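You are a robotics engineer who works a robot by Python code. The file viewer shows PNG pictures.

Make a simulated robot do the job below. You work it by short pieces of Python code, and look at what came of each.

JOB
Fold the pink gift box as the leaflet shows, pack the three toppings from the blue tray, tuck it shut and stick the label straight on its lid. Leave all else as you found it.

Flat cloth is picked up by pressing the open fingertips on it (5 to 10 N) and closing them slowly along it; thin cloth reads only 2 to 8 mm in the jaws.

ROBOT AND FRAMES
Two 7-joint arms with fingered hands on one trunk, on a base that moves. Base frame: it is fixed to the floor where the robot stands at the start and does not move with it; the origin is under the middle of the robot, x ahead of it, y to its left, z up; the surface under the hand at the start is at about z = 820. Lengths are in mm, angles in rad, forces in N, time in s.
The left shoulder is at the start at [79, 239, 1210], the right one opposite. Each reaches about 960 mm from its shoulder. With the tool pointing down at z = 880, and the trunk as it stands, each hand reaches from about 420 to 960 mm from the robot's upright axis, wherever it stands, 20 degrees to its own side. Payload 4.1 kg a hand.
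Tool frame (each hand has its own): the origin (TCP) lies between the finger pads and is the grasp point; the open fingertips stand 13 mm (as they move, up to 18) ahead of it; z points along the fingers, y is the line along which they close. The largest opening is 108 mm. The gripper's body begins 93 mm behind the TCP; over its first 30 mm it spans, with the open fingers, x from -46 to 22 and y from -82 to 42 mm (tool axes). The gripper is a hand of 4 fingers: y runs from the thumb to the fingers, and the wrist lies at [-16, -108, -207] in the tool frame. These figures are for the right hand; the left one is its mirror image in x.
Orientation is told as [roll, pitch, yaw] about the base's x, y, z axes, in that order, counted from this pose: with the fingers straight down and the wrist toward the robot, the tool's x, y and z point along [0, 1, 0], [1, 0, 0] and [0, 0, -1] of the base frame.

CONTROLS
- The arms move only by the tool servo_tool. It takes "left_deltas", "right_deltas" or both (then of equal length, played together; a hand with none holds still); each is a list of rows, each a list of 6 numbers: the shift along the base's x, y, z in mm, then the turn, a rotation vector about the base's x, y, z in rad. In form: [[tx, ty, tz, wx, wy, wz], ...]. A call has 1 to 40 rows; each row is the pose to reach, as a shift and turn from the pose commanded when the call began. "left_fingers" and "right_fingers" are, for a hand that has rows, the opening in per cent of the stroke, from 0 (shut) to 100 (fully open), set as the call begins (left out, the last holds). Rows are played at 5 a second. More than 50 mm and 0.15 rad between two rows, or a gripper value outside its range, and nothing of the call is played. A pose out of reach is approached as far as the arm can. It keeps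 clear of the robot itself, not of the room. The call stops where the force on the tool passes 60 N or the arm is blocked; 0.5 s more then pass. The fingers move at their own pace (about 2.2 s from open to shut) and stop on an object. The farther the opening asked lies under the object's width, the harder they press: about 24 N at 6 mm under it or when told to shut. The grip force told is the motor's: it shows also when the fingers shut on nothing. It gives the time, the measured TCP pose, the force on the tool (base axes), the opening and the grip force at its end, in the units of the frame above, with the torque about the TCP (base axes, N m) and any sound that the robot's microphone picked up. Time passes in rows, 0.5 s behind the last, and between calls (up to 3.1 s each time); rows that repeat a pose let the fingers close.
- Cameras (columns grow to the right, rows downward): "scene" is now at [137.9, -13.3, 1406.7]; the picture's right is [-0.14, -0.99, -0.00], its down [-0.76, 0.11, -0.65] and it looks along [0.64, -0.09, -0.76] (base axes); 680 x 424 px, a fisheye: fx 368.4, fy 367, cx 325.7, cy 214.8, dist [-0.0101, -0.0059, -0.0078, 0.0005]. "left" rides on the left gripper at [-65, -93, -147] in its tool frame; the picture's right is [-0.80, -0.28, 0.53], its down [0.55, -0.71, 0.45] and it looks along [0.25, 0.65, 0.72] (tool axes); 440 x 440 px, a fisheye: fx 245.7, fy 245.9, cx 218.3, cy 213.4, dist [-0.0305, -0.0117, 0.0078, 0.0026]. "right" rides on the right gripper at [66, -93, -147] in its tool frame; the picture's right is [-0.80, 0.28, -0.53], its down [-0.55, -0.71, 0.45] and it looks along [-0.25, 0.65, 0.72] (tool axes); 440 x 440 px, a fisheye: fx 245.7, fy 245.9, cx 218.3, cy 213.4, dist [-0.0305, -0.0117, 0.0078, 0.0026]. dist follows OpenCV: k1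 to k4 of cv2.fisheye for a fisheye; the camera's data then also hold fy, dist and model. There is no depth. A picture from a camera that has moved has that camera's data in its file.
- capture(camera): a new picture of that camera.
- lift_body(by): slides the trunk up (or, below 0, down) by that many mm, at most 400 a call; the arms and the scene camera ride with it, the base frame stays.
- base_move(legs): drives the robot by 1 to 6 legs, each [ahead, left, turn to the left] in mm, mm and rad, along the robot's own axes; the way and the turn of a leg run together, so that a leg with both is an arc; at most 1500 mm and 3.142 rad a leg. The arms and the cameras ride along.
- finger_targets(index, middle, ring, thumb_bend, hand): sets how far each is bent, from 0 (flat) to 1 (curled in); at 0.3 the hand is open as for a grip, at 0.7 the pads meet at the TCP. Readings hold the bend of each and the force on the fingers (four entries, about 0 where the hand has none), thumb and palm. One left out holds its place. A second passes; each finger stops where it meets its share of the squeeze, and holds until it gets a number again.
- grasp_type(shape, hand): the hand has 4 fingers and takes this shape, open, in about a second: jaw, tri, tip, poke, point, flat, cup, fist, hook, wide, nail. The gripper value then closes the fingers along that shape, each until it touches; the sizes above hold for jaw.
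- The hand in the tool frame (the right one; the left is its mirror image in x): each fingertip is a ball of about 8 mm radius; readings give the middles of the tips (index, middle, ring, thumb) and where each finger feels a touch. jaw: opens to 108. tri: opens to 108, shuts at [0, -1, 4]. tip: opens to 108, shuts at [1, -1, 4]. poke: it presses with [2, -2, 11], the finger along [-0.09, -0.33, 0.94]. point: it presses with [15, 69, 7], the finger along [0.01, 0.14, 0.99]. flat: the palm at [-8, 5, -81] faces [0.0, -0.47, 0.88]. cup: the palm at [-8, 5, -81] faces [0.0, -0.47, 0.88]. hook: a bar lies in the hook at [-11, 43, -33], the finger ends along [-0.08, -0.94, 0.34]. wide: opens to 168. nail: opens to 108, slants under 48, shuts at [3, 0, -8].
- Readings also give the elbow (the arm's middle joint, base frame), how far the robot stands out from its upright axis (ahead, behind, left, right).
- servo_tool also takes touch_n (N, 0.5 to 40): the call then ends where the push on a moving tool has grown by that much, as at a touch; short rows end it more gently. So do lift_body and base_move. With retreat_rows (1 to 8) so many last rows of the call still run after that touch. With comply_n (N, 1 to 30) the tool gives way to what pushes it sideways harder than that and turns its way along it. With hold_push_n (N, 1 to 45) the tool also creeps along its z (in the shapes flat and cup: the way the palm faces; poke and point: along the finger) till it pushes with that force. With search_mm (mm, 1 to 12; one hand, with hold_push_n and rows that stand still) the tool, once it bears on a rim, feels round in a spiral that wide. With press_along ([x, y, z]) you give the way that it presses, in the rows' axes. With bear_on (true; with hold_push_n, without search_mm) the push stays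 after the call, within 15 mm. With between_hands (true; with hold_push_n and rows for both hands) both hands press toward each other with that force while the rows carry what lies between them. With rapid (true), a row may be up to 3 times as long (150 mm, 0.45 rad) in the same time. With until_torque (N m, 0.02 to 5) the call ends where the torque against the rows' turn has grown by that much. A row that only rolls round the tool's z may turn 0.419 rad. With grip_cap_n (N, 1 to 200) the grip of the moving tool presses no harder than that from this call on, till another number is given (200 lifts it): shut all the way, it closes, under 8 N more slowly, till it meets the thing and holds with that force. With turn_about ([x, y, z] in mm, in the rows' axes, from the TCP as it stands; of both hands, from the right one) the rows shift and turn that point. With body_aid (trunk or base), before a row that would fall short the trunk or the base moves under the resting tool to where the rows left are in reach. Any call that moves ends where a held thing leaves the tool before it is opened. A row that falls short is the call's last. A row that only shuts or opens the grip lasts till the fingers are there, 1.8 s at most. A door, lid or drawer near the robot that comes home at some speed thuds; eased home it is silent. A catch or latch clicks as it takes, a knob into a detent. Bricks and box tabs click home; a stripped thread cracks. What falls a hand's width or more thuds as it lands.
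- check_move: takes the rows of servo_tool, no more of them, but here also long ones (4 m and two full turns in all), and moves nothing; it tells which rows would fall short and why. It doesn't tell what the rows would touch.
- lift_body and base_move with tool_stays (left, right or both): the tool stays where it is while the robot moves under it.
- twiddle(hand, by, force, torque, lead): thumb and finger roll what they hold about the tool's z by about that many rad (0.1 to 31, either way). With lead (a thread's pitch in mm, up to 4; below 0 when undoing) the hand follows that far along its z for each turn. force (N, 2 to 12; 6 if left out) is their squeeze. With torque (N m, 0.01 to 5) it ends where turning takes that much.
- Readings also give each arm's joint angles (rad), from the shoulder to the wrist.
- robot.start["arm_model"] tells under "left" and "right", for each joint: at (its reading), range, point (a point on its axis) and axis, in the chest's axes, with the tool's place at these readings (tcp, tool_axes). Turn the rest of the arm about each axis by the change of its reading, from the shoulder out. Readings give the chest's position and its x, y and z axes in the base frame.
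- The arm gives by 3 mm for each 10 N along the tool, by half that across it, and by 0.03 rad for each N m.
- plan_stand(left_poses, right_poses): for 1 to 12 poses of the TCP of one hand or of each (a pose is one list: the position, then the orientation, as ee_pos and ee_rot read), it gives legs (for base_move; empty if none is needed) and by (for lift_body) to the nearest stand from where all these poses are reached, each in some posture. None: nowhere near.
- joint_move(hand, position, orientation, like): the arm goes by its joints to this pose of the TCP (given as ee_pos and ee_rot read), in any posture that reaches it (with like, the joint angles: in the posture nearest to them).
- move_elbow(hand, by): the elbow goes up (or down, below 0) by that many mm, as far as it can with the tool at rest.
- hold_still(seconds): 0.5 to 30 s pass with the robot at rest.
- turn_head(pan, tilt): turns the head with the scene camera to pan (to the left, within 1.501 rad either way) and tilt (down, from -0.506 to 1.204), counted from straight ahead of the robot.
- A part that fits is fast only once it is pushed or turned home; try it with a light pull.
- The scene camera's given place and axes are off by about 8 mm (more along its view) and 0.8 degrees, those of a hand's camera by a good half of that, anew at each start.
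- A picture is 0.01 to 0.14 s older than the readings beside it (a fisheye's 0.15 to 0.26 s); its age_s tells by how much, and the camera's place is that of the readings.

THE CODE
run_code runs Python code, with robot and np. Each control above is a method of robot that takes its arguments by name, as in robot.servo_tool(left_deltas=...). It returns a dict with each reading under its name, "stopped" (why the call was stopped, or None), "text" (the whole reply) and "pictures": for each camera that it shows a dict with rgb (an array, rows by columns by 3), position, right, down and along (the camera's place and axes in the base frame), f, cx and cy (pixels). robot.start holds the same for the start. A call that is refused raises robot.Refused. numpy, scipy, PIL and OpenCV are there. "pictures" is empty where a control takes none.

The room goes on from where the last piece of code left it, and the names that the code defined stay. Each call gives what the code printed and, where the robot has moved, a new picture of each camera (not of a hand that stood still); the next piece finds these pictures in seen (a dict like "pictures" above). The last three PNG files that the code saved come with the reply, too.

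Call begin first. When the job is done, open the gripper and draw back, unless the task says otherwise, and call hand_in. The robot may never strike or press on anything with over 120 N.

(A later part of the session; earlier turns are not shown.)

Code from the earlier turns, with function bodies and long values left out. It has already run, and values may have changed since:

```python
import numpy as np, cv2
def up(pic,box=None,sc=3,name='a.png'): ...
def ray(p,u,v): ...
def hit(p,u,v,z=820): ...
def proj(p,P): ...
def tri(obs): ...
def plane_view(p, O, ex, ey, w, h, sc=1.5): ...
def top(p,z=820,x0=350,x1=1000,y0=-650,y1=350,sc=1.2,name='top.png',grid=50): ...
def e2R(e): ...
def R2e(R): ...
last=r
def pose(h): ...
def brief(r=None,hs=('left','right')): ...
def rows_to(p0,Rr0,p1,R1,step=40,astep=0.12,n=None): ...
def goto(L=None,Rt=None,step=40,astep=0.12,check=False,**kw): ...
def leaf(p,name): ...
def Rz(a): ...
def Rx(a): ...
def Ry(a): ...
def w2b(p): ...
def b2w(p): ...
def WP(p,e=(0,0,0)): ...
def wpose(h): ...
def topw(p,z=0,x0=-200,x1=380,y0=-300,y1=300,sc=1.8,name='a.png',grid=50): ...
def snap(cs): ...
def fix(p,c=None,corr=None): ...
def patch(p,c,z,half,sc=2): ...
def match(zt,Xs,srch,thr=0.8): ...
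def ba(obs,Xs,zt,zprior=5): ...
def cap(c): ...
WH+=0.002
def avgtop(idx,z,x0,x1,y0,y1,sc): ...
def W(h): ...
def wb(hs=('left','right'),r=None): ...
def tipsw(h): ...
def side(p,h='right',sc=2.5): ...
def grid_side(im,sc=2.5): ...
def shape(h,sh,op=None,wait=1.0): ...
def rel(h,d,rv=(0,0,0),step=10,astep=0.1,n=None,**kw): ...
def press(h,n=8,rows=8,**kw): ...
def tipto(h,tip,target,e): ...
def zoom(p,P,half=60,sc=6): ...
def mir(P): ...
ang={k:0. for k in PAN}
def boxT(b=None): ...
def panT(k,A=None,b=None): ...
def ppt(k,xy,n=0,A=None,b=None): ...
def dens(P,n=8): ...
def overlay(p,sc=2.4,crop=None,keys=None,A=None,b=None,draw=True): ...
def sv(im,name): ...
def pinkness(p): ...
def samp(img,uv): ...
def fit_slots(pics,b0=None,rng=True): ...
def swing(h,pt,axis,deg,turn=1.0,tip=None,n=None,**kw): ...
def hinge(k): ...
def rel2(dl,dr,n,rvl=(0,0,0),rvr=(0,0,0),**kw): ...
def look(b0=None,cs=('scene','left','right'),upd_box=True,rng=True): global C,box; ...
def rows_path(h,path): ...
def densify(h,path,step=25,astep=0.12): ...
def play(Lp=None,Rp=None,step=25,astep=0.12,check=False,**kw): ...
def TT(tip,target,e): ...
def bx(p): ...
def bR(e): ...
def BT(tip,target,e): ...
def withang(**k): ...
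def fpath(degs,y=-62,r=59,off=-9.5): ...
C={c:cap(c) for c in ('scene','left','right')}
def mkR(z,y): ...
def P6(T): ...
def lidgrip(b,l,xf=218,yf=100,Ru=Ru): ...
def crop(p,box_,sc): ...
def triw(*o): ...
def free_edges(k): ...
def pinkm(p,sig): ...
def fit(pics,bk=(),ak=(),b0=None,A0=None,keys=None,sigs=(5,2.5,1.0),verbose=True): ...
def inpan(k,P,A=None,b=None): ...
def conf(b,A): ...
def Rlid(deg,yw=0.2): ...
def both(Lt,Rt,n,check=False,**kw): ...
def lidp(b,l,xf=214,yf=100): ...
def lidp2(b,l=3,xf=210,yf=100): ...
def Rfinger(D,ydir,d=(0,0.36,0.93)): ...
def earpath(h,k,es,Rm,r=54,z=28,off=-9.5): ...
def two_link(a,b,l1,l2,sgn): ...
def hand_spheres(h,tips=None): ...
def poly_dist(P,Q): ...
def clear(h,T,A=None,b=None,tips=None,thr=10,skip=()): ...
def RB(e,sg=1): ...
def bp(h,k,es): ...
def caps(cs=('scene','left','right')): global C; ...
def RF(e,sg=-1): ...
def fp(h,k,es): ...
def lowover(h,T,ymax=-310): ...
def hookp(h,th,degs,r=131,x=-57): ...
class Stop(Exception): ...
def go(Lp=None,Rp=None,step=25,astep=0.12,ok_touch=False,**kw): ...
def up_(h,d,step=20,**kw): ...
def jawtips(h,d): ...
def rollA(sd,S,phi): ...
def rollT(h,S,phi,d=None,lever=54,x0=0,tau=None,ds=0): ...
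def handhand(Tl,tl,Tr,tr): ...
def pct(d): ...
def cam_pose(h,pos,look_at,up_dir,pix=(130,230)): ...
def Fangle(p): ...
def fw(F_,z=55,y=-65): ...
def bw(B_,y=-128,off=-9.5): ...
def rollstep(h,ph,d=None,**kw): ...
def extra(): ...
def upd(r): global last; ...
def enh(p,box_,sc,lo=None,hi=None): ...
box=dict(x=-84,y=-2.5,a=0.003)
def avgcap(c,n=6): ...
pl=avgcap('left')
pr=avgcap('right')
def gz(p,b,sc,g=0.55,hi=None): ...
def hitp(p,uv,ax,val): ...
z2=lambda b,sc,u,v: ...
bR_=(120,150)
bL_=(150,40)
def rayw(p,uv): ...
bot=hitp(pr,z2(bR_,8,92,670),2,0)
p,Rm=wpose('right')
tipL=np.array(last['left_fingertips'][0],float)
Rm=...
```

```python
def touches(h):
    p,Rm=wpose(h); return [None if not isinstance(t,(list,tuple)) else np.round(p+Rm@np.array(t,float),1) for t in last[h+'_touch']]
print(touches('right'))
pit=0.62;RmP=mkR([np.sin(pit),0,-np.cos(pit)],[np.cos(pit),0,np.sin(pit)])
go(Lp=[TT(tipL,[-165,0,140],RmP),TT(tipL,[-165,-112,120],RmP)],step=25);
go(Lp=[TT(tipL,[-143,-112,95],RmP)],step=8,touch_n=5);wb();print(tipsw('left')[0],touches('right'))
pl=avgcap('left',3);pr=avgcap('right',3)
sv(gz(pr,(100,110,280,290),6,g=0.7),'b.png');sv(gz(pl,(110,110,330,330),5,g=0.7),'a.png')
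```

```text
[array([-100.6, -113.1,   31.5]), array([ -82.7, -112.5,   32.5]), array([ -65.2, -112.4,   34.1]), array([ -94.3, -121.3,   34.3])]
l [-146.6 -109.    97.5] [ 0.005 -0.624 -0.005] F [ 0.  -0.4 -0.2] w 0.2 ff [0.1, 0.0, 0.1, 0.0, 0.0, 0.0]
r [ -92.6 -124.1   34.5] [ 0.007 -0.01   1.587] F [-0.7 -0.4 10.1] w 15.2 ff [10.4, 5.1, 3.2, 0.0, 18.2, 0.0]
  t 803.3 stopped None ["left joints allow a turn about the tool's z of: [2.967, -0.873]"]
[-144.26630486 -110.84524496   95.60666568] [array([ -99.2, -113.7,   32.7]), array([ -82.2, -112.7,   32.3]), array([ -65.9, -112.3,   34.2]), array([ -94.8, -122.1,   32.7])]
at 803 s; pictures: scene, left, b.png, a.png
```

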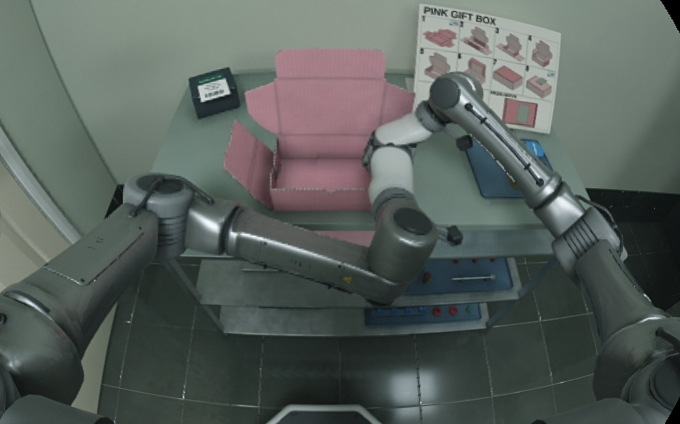

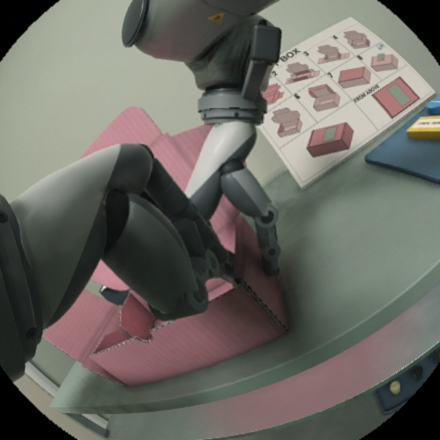

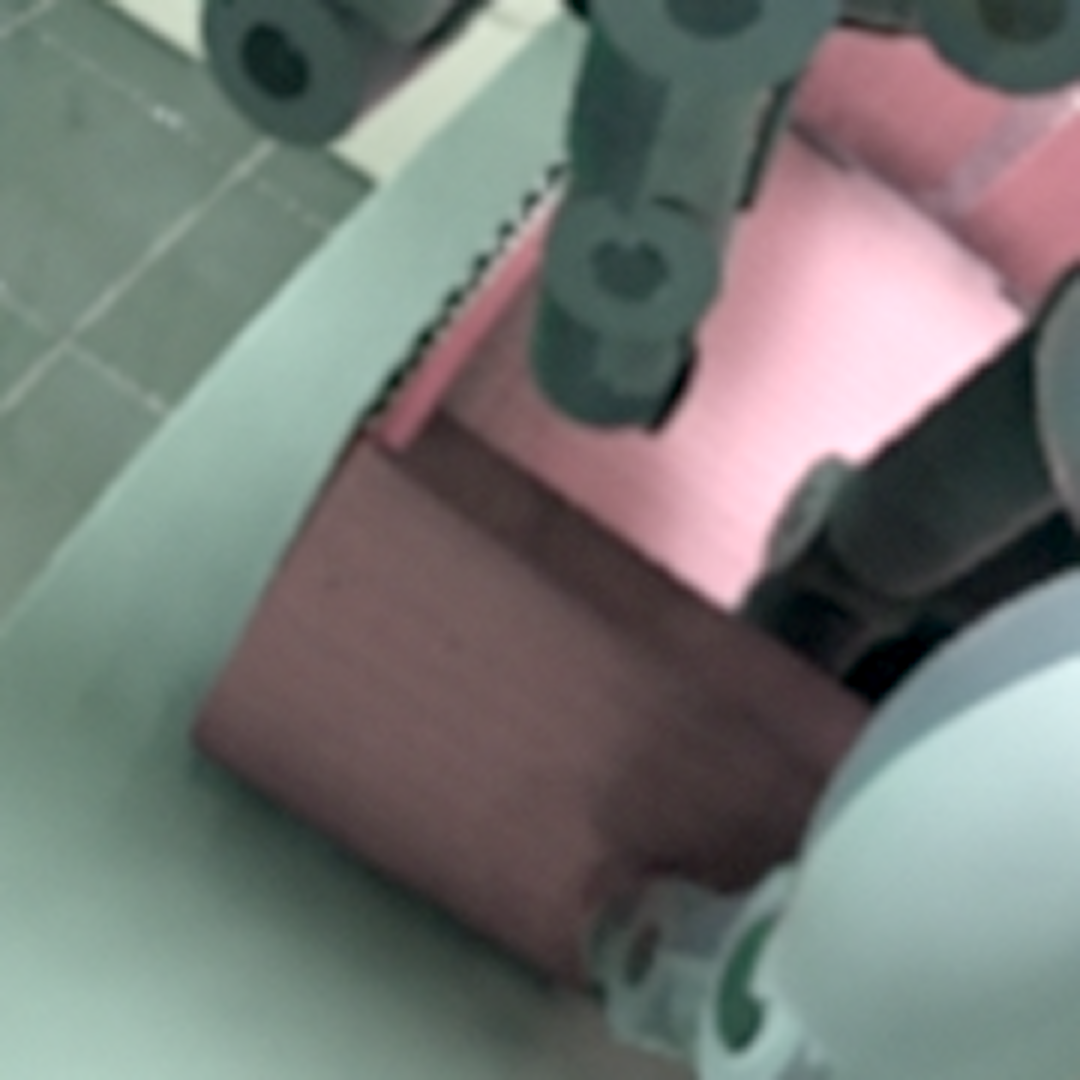

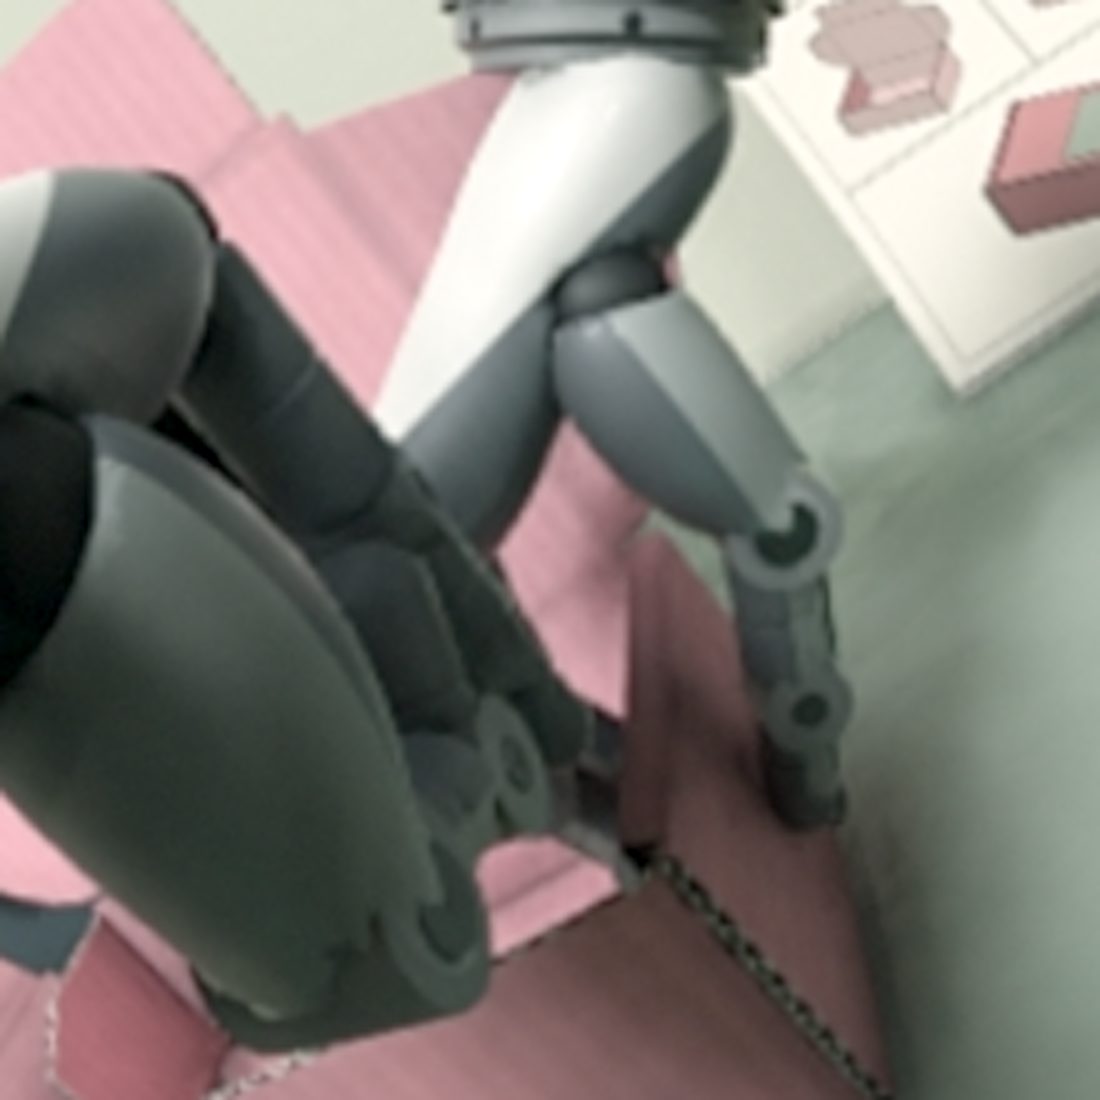

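```python
rel('left',[4,-3.5,0],step=3)
rel('left',[0,0,-18],step=2,touch_n=3);wb();print(tipsw('left')[0],touches('left'))
for i in range(4):
    rel('left',[0,0,-2.5],n=2);print(np.round(tipsw('left')[0],1),touches('left')[0],np.round(Rz(-WH)@last['left_contact_force'],1),np.round(Rz(-WH)@last['right_contact_force'],1),last['left_bend'],extra())
    if abs(last['left_contact_force'][2])>24: break
pl=avgcap('left',3);pr=avgcap('right',3)
sv(gz(pr,(100,110,280,290),6,g=0.7),'b.png');sv(gz(pl,(110,110,330,330),5,g=0.7),'a.png')
```

```text
>> stopped in row 9 (left hand) the force on the tool changed by as much as was asked; the commanded pose now lies on the row's line, as far along as the tool got
l [-142.2 -113.8   85.4] [ 0.006 -0.622 -0.007] F [-0.3  0.   1. ] w 0.2 ff [1.3, 0.0, 0.0, 0.0, 0.0, 0.0]
r [ -92.4 -123.8   34.9] [ 0.01  -0.01   1.591] F [-0.4 -0.4  1.8] w 15.0 ff [9.7, 4.8, 2.5, 0.0, 17.1, 0.0]
  t 806.5 stopped stopped in row 9 (left hand): the force on the tool changed by as much as was asked; the commanded pose now lies on the row's line, as far along as the tool got ["left joints allow a turn about the tool's z of: [3.142, -0.873]", "stopped in row 9 (left hand): the force on the tool changed by as much as was asked; the commanded pose now lies on the row's line, as far along as the tool got"]
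[-139.81774527 -115.6223408    83.50052176] [array([-139.1, -113.2,   77.7]), None, None, None]
[-137.9 -115.4   81. ] [-134.2 -112.8   76.1] [ 0.2 -1.2  5. ] [0.8 0.4 1.7] [0.71, 0.93, 0.95, 1.0] []
[-137.2 -116.1   80.5] [-134.5 -113.4   76. ] [-2.   1.3  9.9] [ 2.2 -1.1  1.3] [0.7, 0.93, 0.95, 1.0] []
[-137.2 -116.6   79.9] [-132.6 -113.5   74.3] [-0.1 -1.6 14.5] [ 1.6 -0.5  1.7] [0.7, 0.93, 0.95, 1.0] []
[-138.2 -116.4   80.7] [-135.4 -113.5   77.1] [-0.8 -1.2 19. ] [2.6 0.  0.8] [0.7, 0.93, 0.95, 1.0] []
at 810 s; pictures: scene, left, b.png, a.png
```

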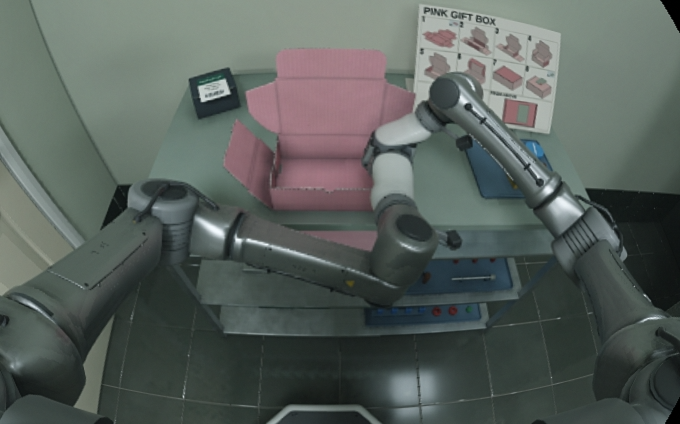

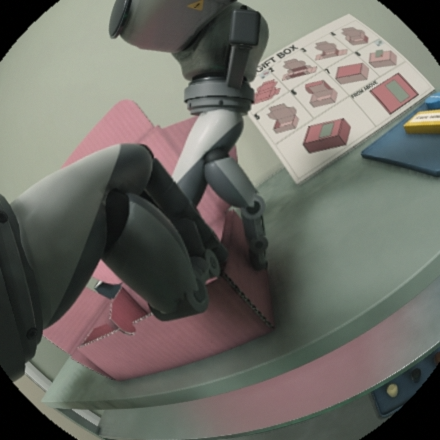

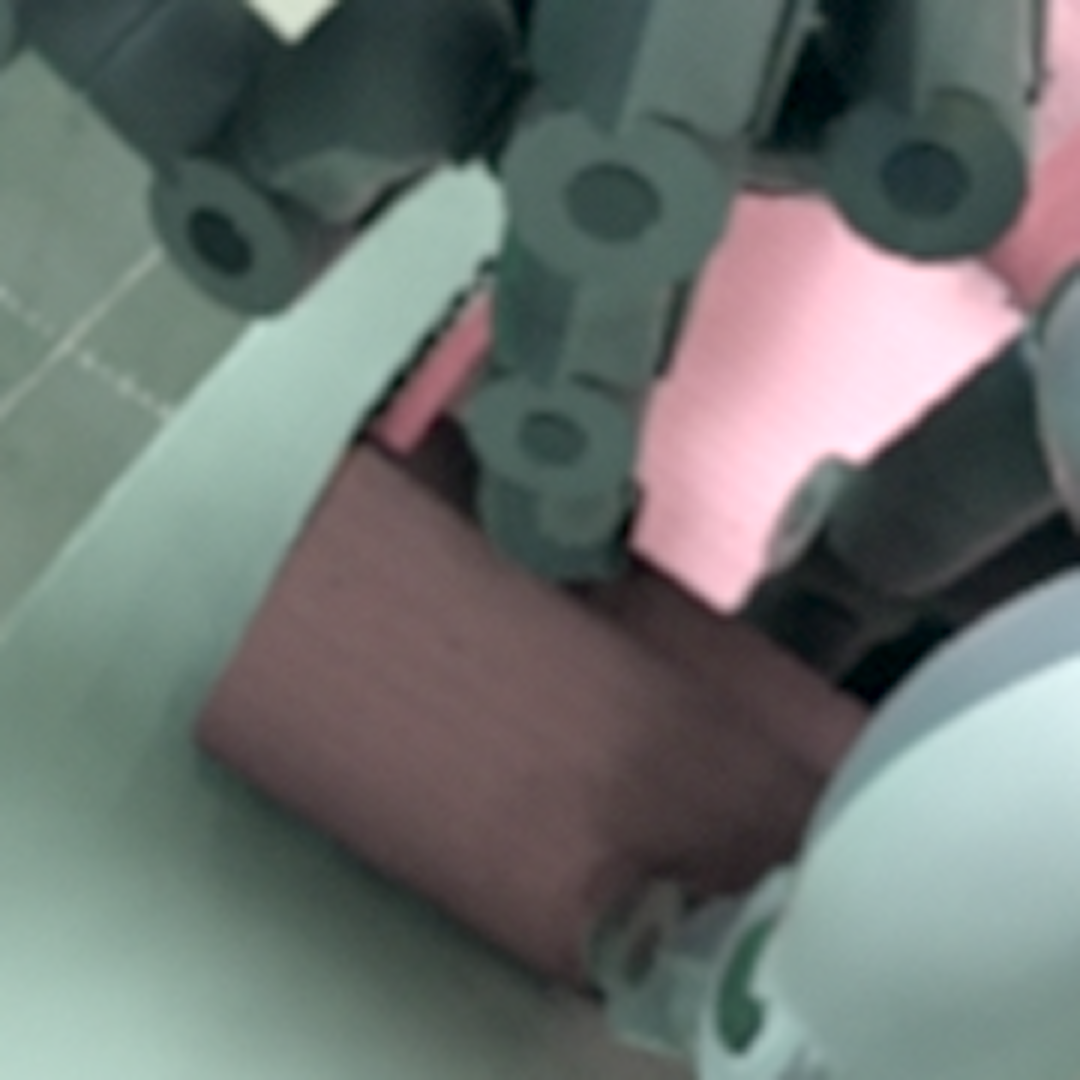

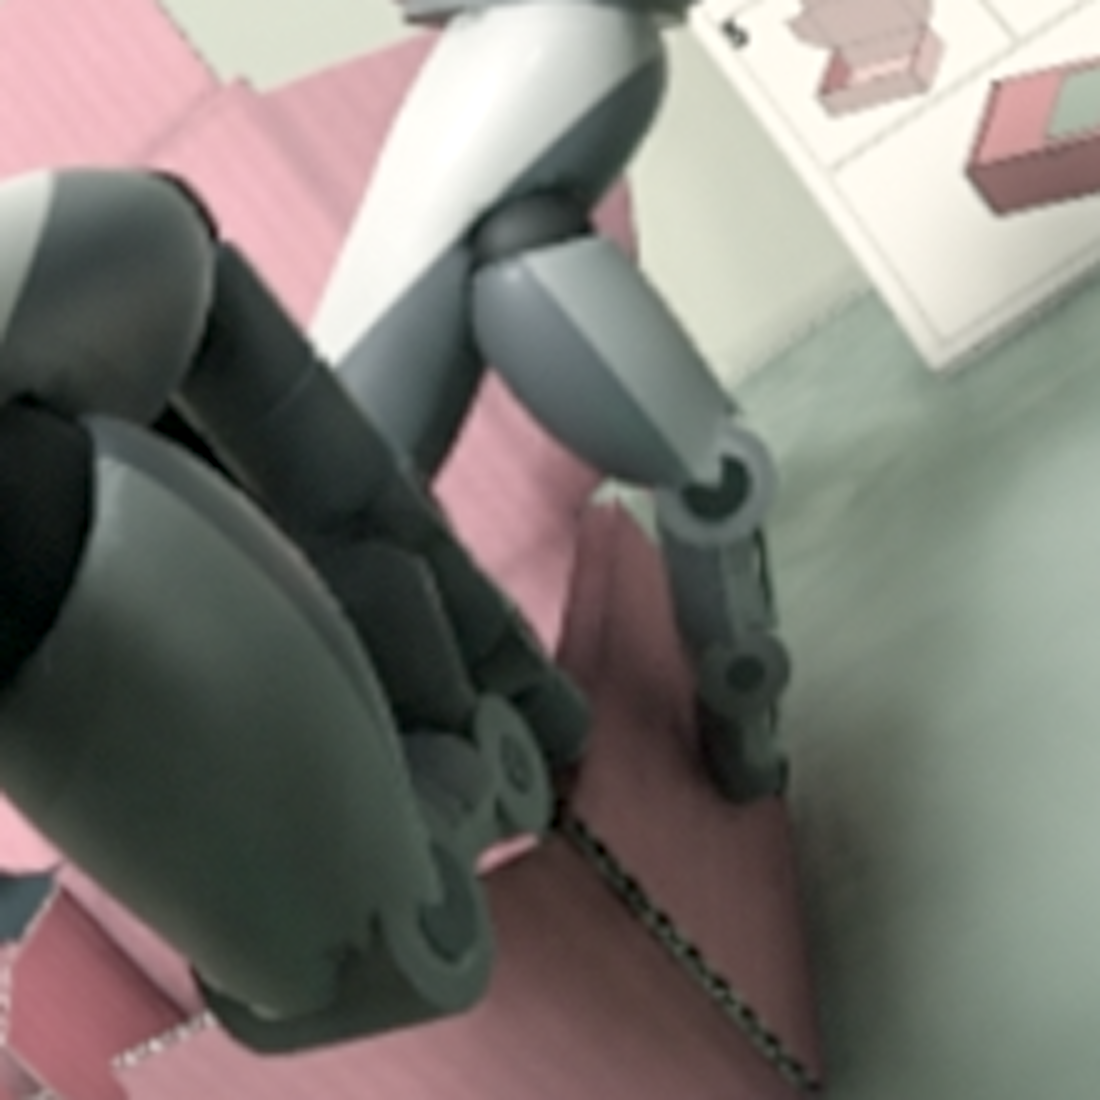

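```python
def st(): print(np.round(tipsw('left')[0],1),touches('left')[0],'FL',np.round(Rz(-WH)@last['left_contact_force'],1),'FR',np.round(Rz(-WH)@last['right_contact_force'],1),last['right_finger forces'],last['right_grip_width'],extra())
upd(robot.servo_tool(right_deltas=[[0]*6]*6,right_fingers=0,grip_cap_n=4));st()
upd(robot.hold_still(seconds=1));st()
for i in range(3):
    rel('left',[0,0.5,-2.5],n=2);st()
    if abs(last['left_contact_force'][2])>28: break
pl=avgcap('left',3);pr=avgcap('right',3)
sv(gz(pr,(100,110,280,290),6,g=0.7),'b.png');sv(gz(pl,(110,110,330,330),5,g=0.7),'a.png')
```

```text
>> heard click, click
  SOUND: heard: click, click
[-138.4 -115.8   78.9] [-136.5 -113.3   74.5] FL [ 1.3 -0.7 16.8] FR [ 0.2  0.8 -0.2] [1.0, 0.1, 0.8, 0.0, 1.1, 0.0] 13.3 ['heard: click, click']
[-138.7 -115.8   79.2] [-135.1 -112.6   73.7] FL [-0.2  0.1 15.8] FR [ 0.6 -0.  -0.1] [0.9, 0.1, 0.8, 0.0, 1.3, 0.0] 13.4 []
[-138.  -114.7   78.5] [-135.6 -112.3   74.6] FL [ 0.9 -1.3 21.6] FR [ 0.8  0.4 -0.1] [0.9, 0.0, 0.6, 0.0, 1.3, 0.0] 13.4 []
[-140.3 -116.3   78.2] [-135.3 -114.3   73.4] FL [-1.4  4.  26.7] FR [ 1.1 -1.1 -0.3] [0.5, 0.0, 0.4, 0.0, 2.8, 0.0] 12.9 []
[-140.1 -116.5   78.9] [-138.  -115.3   75.7] FL [ 0.6  0.6 31.4] FR [ 0.7 -0.1 -0.3] [1.0, 0.0, 0.9, 0.0, 2.1, 0.0] 13.0 []
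at 816 s; pictures: scene, b.png, a.png
```

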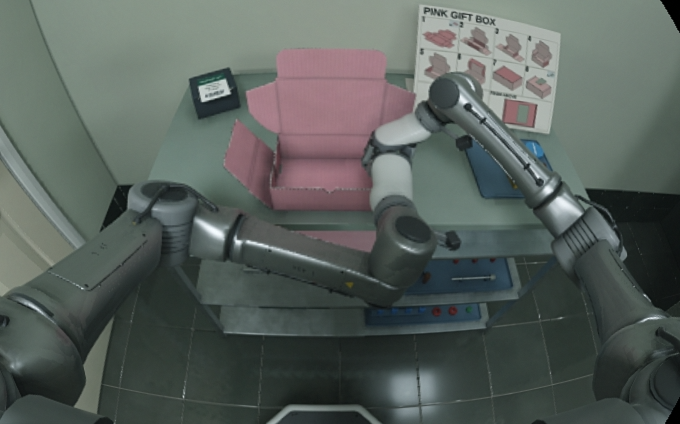

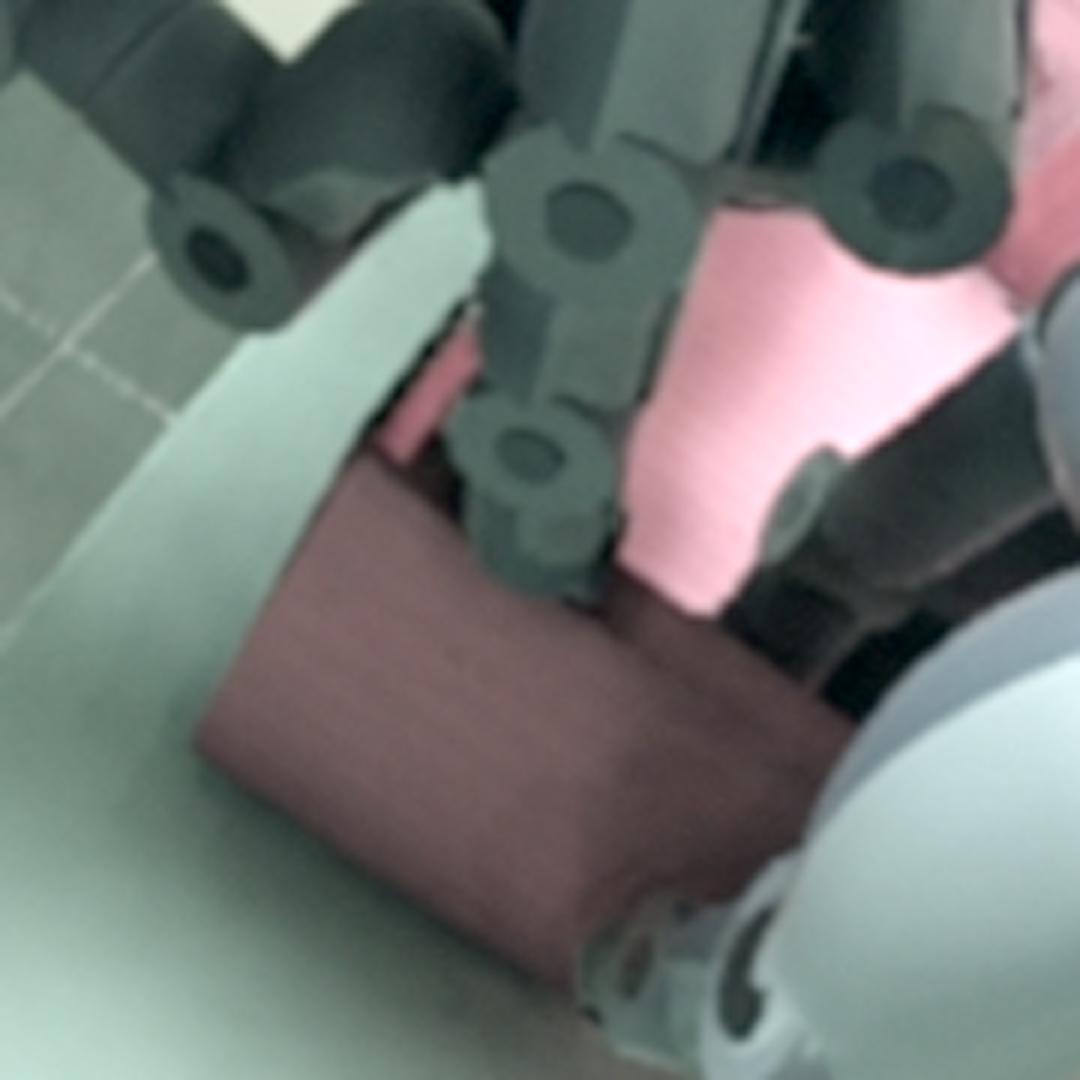

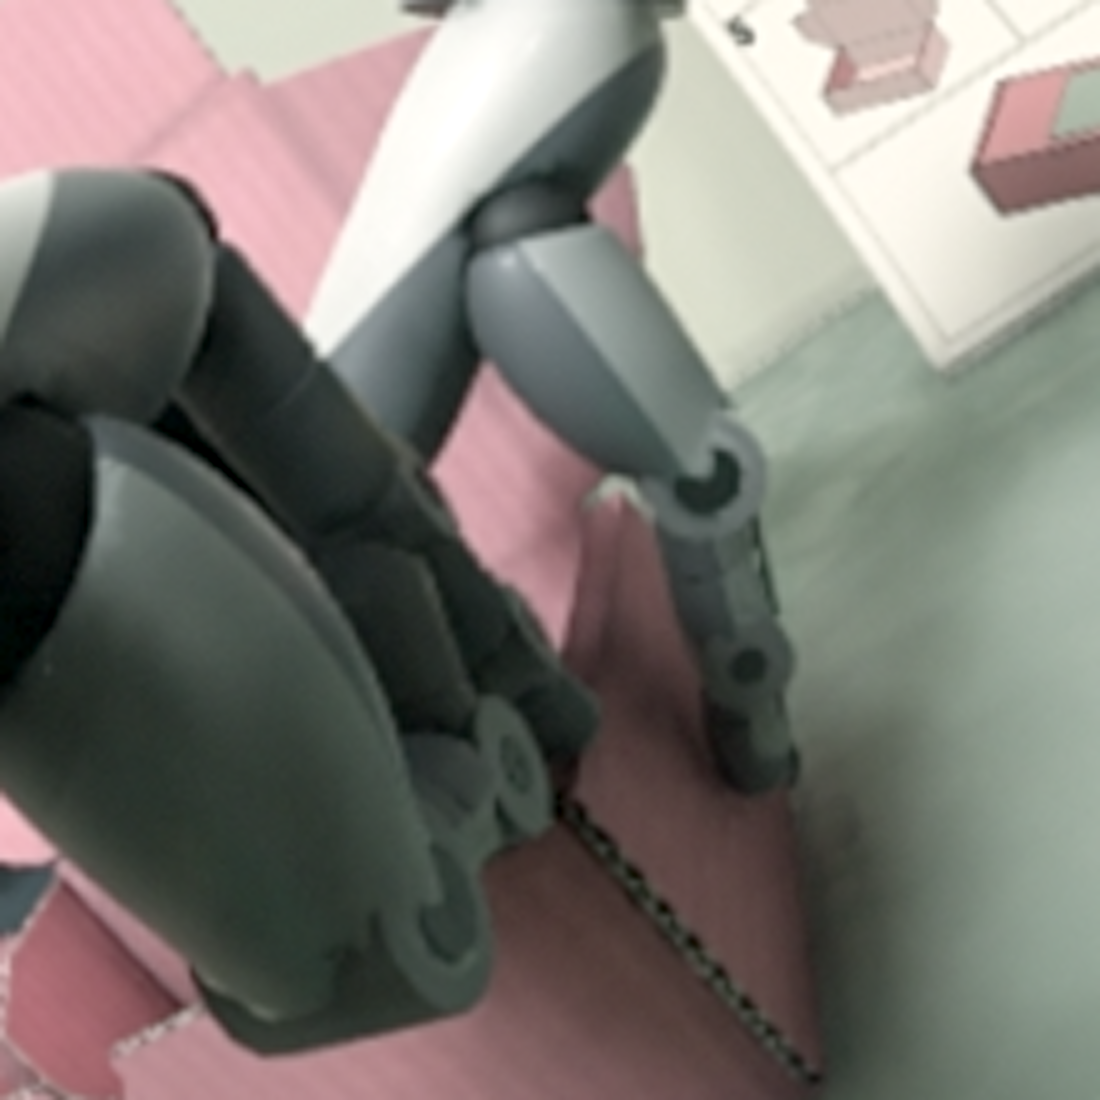

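```python
rel('left',[0,0,18],step=3);st()
rel('left',[-10,0,35],step=10);st()
upd(robot.servo_tool(right_deltas=[[0]*6]*8,right_fingers=35,grip_cap_n=200));st()
go(Lp=[(np.array([-150,60,150.]),e2R([0,0,-0.9]))],step=25);wb()
up_('right',[0,0,85],step=15);wb()
ang.update(SR=90,PR=90,IR=90)
caps()
sv(cv2.resize(C['left']['rgb'],None,fx=2.2,fy=2.2,interpolation=cv2.INTER_CUBIC),'b.png')
sv(overlay(C['scene'],4,(200,30,440,230)),'a.png')
```

```text
[-146.2 -116.3   80.3] [-146.9 -115.5   75.1] FL [ 1.9 -0.4  1.3] FR [-1.  -0.4  0.3] [1.1, 0.1, 1.2, 0.1, 2.7, 0.0] 12.1 []
Traceback (most recent call last):
  File "code101", line 3, in <module>
    rel('left',[-10,0,35],step=10);st()
                                   ~~^^
  File "code100", line 2, in st
    def st(): print(np.round(tipsw('left')[0],1),touches('left')[0],'FL',np.round(Rz(-WH)@last['left_contact_force'],1),'FR',np.round(Rz(-WH)@last['right_contact_force'],1),last['right_finger forces'],last['right_grip_width'],extra())
                                                 ~~~~~~~^^^^^^^^
  File "code98", line 3, in touches
    p,Rm=wpose(h); return [None if not isinstance(t,(list,tuple)) else np.round(p+Rm@np.array(t,float),1) for t in last[h+'_touch']]
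                                                                                                                   ~~~~^^^^^^^^^^^^
KeyError: 'left_touch'
at 819 s; pictures: scene, left
```

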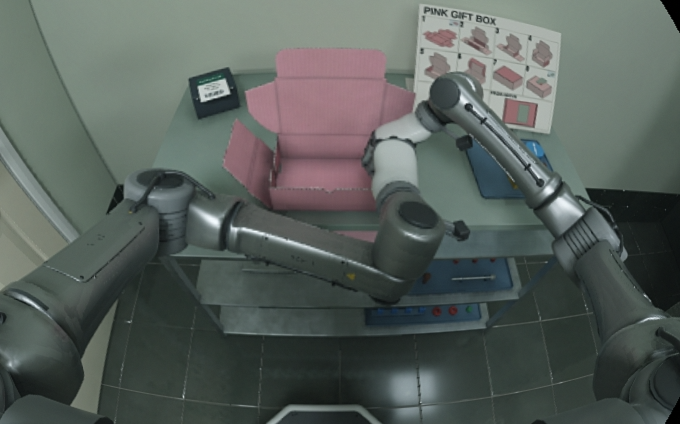

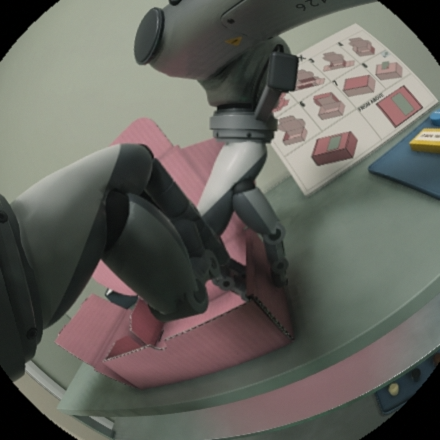

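```python
def touches(h):
    p,Rm=wpose(h); return [None if not isinstance(t,(list,tuple)) else np.round(p+Rm@np.array(t,float),1) for t in last.get(h+'_touch',[None]*4)]
upd(robot.servo_tool(right_deltas=[[0]*6]*8,right_fingers=35,grip_cap_n=200));st()
go(Lp=[(np.array([-170,-20,150.]),e2R([0,-0.4,-0.3])),(np.array([-150,60,150.]),e2R([0,0,-0.9]))],step=25);wb()
up_('right',[0,0,85],step=15);wb()
ang.update(SR=90,PR=90,IR=90)
caps()
sv(cv2.resize(C['left']['rgb'],None,fx=2.2,fy=2.2,interpolation=cv2.INTER_CUBIC),'b.png')
sv(overlay(C['scene'],4,(200,30,440,230)),'a.png')
sv(overlay(C['right'],2.2),'c.png')
```

```text
[-149.7 -114.4  117.4] None FL [0.1 0.1 0.1] FR [ 0.1  0.3 -0.5] [0.0, 0.1, 0.0, 0.0, 0.1, 0.0] 38.7 []
l [-150.1   59.5  151.1] [-0.002 -0.006 -0.901] F [0.2 0.6 0. ] w 0.2 ff [0.0, 0.0, 0.0, 0.0, 0.0, 0.1]
r [ -93.4 -121.4   35.6] [ 0.007 -0.008  1.588] F [ 0.5 -0.5  0.5] w 38.8 ff [0.0, 0.0, 0.0, 0.1, 0.0, 0.1]
  t 824.8 stopped None ["left joints allow a turn about the tool's z of: [3.491, -2.269]"]
l [-150.1   59.4  151. ] [-0.002 -0.006 -0.901] F [-0.5  0.2  0.7] w 0.2 ff [0.1, 0.0, 0.0, 0.1, 0.1, 0.0]
r [ -92.5 -121.2  121.9] [ 0.007 -0.008  1.588] F [0.3 0.4 0.5] w 38.8 ff [0.0, 0.0, 0.0, 0.0, 0.0, 0.1]
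  t 826.5 stopped None ["right joints allow a turn about the tool's z of: [2.094, -2.618]"]
at 827 s; pictures: scene, right, left, b.png, a.png, c.png
```

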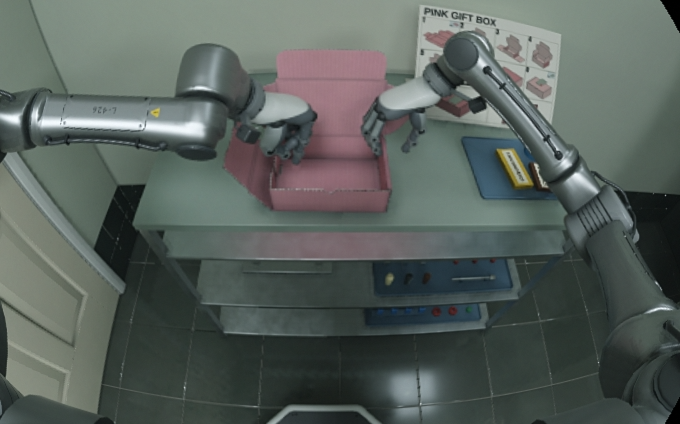

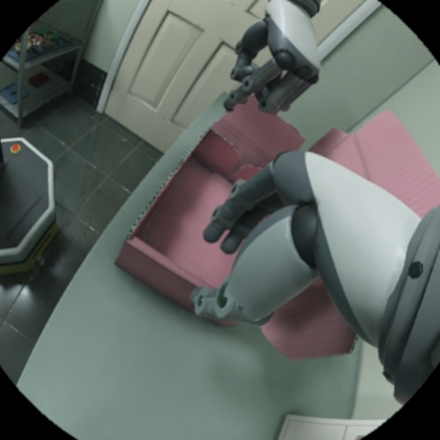

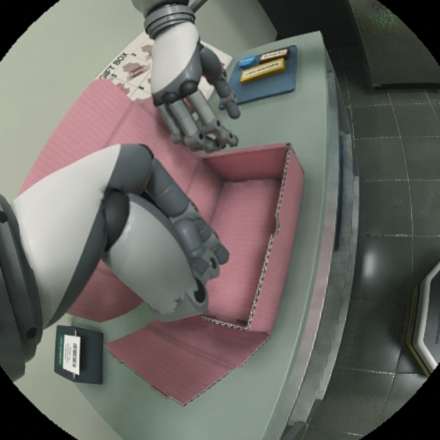

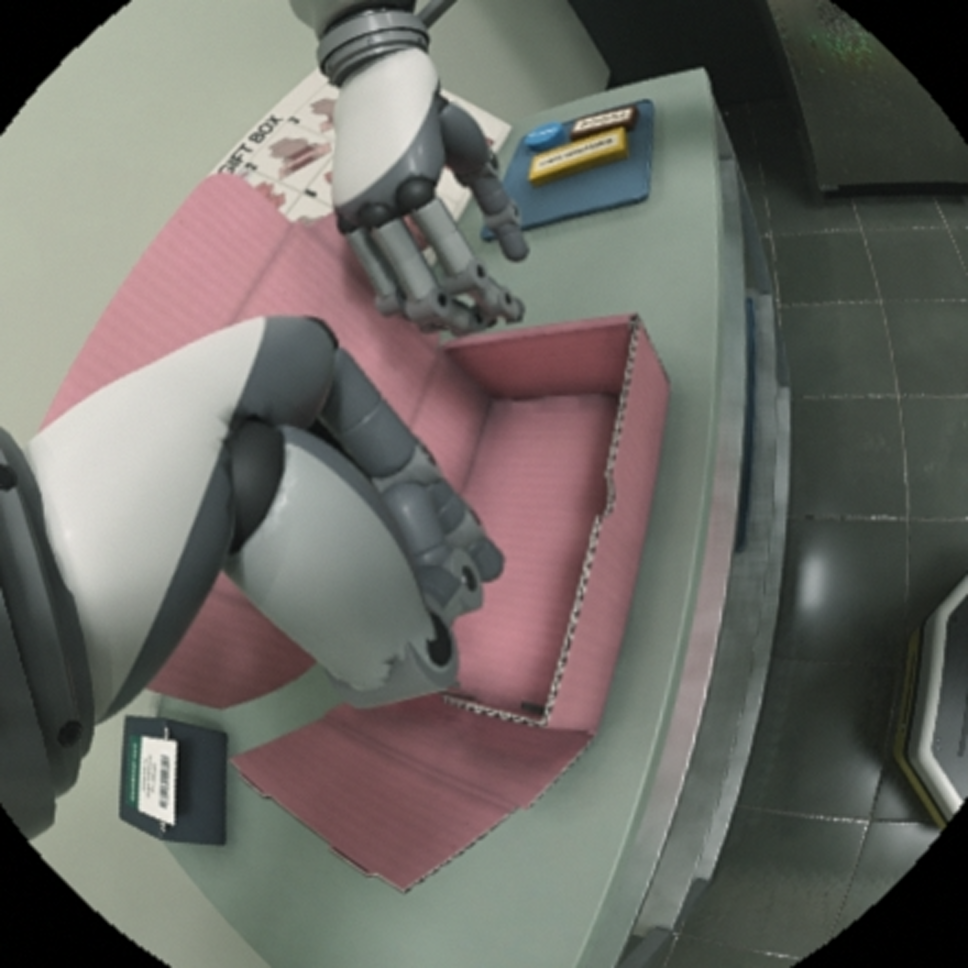

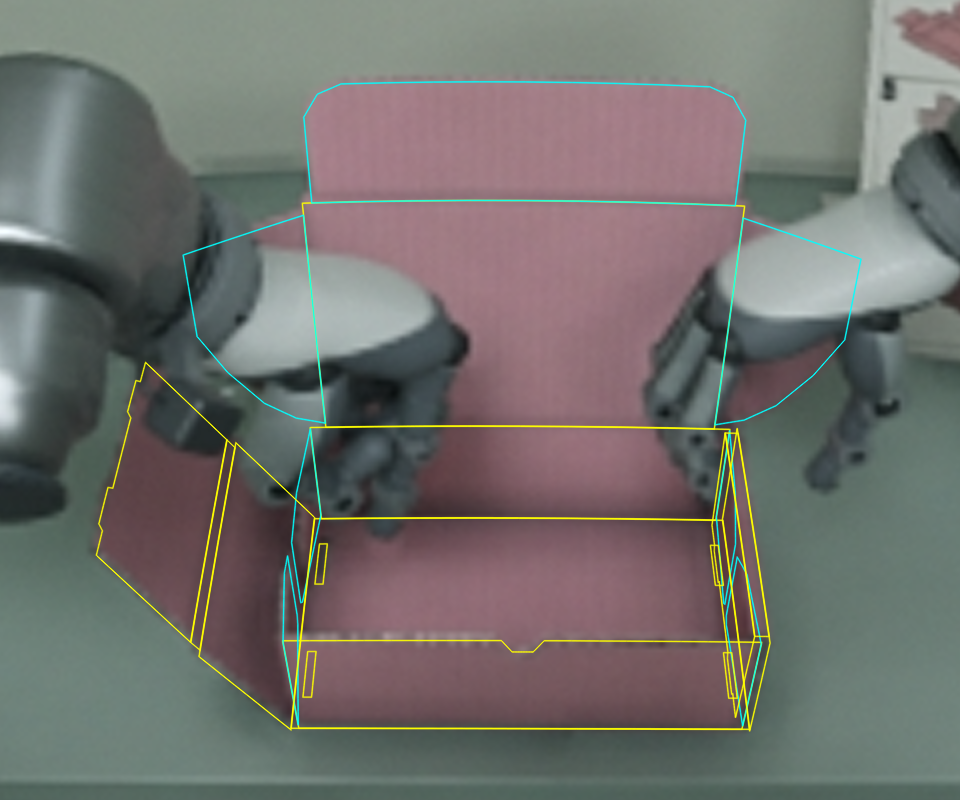

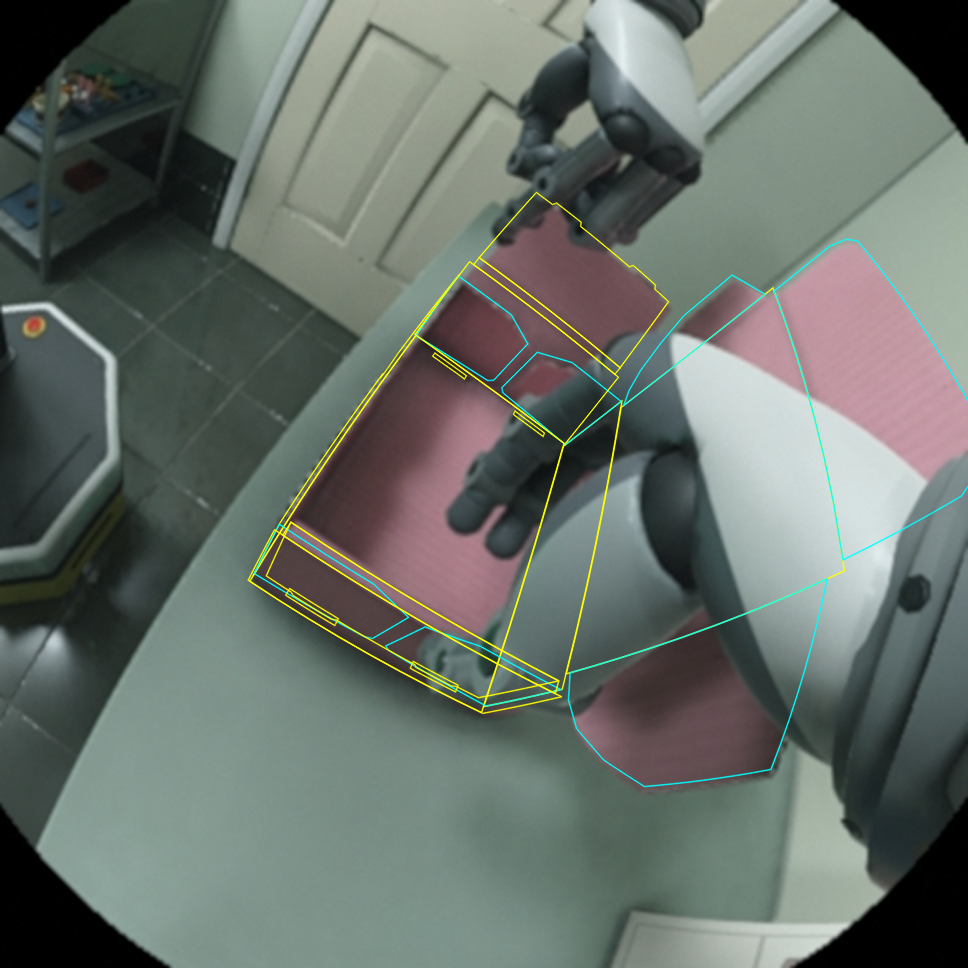

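```python
b_,A_=None,None
r_=fit(list(C.values()),['x','y','a'],['F','B','SL'],dict(box),dict(ang))
print(r_)
```

```text
{'x': -79.606, 'y': -2.709, 'a': -0.014} {'F': 88.4, 'B': 90.1, 'SL': 56.9} -0.589
({'x': -79.60568630240643, 'y': -2.709476908613053, 'a': -0.014461122546963865}, {'base': 0.0, 'F': 88.3882939228875, 'B': 90.14704889787075, 'lid': 0, 'T': 0.0, 'eFL': 85, 'eBL': 86, 'wL': 0.0, 'SL': 56.91142654033561, 'PL': 1, 'IL': 1, 'eFR': 92, 'eBR': 92, 'wR': 0.0, 'SR': 90, 'PR': 90, 'IR': 90})
at 827 s; pictures: none, as the robot has not moved
```

```python
box.update(x=-81,y=-2.7,a=-0.01);ang.update(F=89,B=90,SL=57)
sv(overlay(C['left'],2.4),'a.png')
TH=(bx([-3,-45,14]),bR([0,0,1.0]))
print('hold',clear('right',TH,tips=jawtips('right',97),thr=14))
for S,ph,d in [(57,0,None),(75,6,None),(90,14,None),(90,30,None),(90,45,None),(90,60,86),(90,75,86),(90,90,82),(90,105,77),(90,120,70),(90,135,61),(90,148,52),(90,160,42),(90,170,34),(90,179,27)]:
    T,d0=rollT('left',S,ph,d=d)
    print(S,ph,np.round(T[0]),d0,handhand(T,jawtips('left',d0),TH,jawtips('right',97)),clear('left',T,A=rollA('L',S,ph),tips=jawtips('left',d0),thr=4),clear('right',TH,A=rollA('L',S,ph),tips=jawtips('right',97),thr=10,skip=[(n,k) for n in ('idx','mid','ring','thumb','idx_tip','mid_tip','ring_tip','thumb_tip') for k in ('base','table')]))
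```

```text
hold {'idx/base': 7, 'idx_tip/base': -1, 'mid/base': 7, 'mid_tip/base': -1, 'ring/base': 11, 'ring_tip/base': 3, 'thumb/base': 8, 'thumb_tip/base': 0, 'ring/B': 11, 'thumb/eFR': 6, 'thumb_tip/eFR': 14, 'thumb/SR': 11, 'thumb/PR': 8, 'thumb/IR': 4, 'thumb_tip/IR': 12, 'idx/table': 10, 'idx_tip/table': 2, 'mid/table': 10, 'mid_tip/table': 2, 'ring/table': 14, 'ring_tip/table': 6, 'thumb/table': 10, 'thumb_tip/table': 3}
57 0 [-89. 226.  75.] 90 (179, 'mid_tip', 'idx') {'idx/IL': 0, 'idx_tip/IL': 0, 'mid/IL': 1, 'mid_tip/IL': 0, 'ring/IL': 1, 'ring_tip/IL': 1} {'thumb/eFR': 6, 'thumb/PR': 8, 'thumb/IR': 4}
75 6 [-89. 184.  97.] 90 (147, 'mid_tip', 'idx') {'idx/IL': 4, 'idx_tip/IL': 0, 'mid_tip/IL': 0, 'ring_tip/IL': 3} {'thumb/eFR': 6, 'thumb/PR': 8, 'thumb/IR': 4}
90 14 [-90. 142. 102.] 90 (110, 'mid_tip', 'idx') {'idx_tip/IL': 0, 'mid_tip/IL': 0, 'ring_tip/IL': 4} {'thumb/eFR': 6, 'thumb/PR': 8, 'thumb/IR': 4}
90 30 [-90. 126.  99.] 90 (94, 'mid_tip', 'idx') {'idx_tip/IL': 0, 'mid_tip/IL': 0} {'thumb/eFR': 6, 'thumb/PR': 8, 'thumb/IR': 4}
90 45 [-90. 112.  92.] 90 (79, 'mid_tip', 'idx') {'idx_tip/IL': 0, 'mid_tip/IL': 0} {'thumb/eFR': 6, 'thumb/PR': 8, 'thumb/IR': 4}
90 60 [-90. 100.  83.] 86 (65, 'mid_tip', 'idx') {'thumb_tip/eFL': -1, 'thumb_tip/SL': 1, 'idx_tip/IL': 0, 'mid_tip/IL': 0} {'thumb/eFR': 6, 'thumb/PR': 8, 'thumb/IR': 4}
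90 75 [-90.  95.  76.] 86 (52, 'mid_tip', 'idx') {'thumb_tip/eFL': 0, 'thumb_tip/SL': 2, 'idx_tip/IL': 0, 'mid_tip/IL': 0, 'ring_tip/IL': 4} {'thumb/eFR': 6, 'thumb/PR': 8, 'thumb/IR': 4}
90 90 [-90.  92.  68.] 82 (43, 'mid_tip', 'idx') {'thumb_tip/eFL': -1, 'thumb_tip/SL': 1, 'idx_tip/IL': 0, 'mid_tip/IL': 0, 'ring_tip/IL': 4} {'thumb/eFR': 6, 'thumb/PR': 8, 'thumb/IR': 4}
90 105 [-90.  91.  60.] 77 (37, 'ring_tip', 'idx') {'thumb/eFL': 4, 'thumb_tip/eFL': -1, 'thumb_tip/SL': 1, 'idx_tip/IL': 0, 'mid_tip/IL': 0, 'ring_tip/IL': 3} {'thumb/eFR': 6, 'thumb/PR': 8, 'thumb/IR': 4}
90 120 [-90.  92.  52.] 70 (34, 'ring_tip', 'idx') {'thumb/eFL': 3, 'thumb_tip/eFL': -1, 'thumb_tip/SL': 1, 'idx_tip/IL': 0, 'mid_tip/IL': 0, 'ring_tip/IL': 3} {'thumb/eFR': 6, 'thumb/PR': 8, 'thumb/IR': 4}
90 135 [-90.  94.  43.] 61 (33, 'ring', 'idx') {'thumb/eFL': 1, 'thumb_tip/eFL': -2, 'thumb/SL': 3, 'thumb_tip/SL': 0, 'idx_tip/IL': 0, 'mid_tip/IL': 0, 'ring_tip/IL': 3} {'thumb/eFR': 6, 'thumb/PR': 8, 'thumb/IR': 4}
90 148 [-90.  97.  36.] 52 (31, 'ring', 'idx') {'thumb/eFL': 0, 'thumb_tip/eFL': -2, 'thumb/SL': 2, 'thumb_tip/SL': -1, 'idx_tip/IL': 0, 'mid_tip/IL': 0, 'ring_tip/IL': 2} {'thumb/eFR': 6, 'thumb/PR': 8, 'thumb/IR': 4}
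90 160 [-90. 101.  30.] 42 (33, 'ring', 'idx') {'thumb/eFL': 0, 'thumb_tip/eFL': -3, 'thumb/SL': 1, 'thumb_tip/SL': -1, 'idx_tip/IL': 0, 'mid_tip/IL': 0, 'ring_tip/IL': 2} {'thumb/eFR': 6, 'thumb/PR': 8, 'thumb/IR': 4}
90 170 [-90. 106.  25.] 34 (39, 'ring', 'idx') {'thumb/eFL': 0, 'thumb_tip/eFL': -3, 'thumb/SL': 2, 'thumb_tip/SL': -1, 'idx_tip/IL': 0, 'mid_tip/IL': 0, 'ring_tip/IL': 1} {'thumb/eFR': 6, 'thumb/PR': 8, 'thumb/IR': 4}
90 179 [-90. 110.  23.] 27 (45, 'ring', 'idx') {'thumb/eFL': 2, 'thumb_tip/eFL': -1, 'thumb/SL': 4, 'thumb_tip/SL': 0, 'idx_tip/IL': 0, 'mid/IL': 4, 'mid_tip/IL': 0, 'ring_tip/IL': 0} {'thumb/eFR': 6, 'thumb/PR': 8, 'thumb/IR': 4}
at 827 s; pictures: a.png
```

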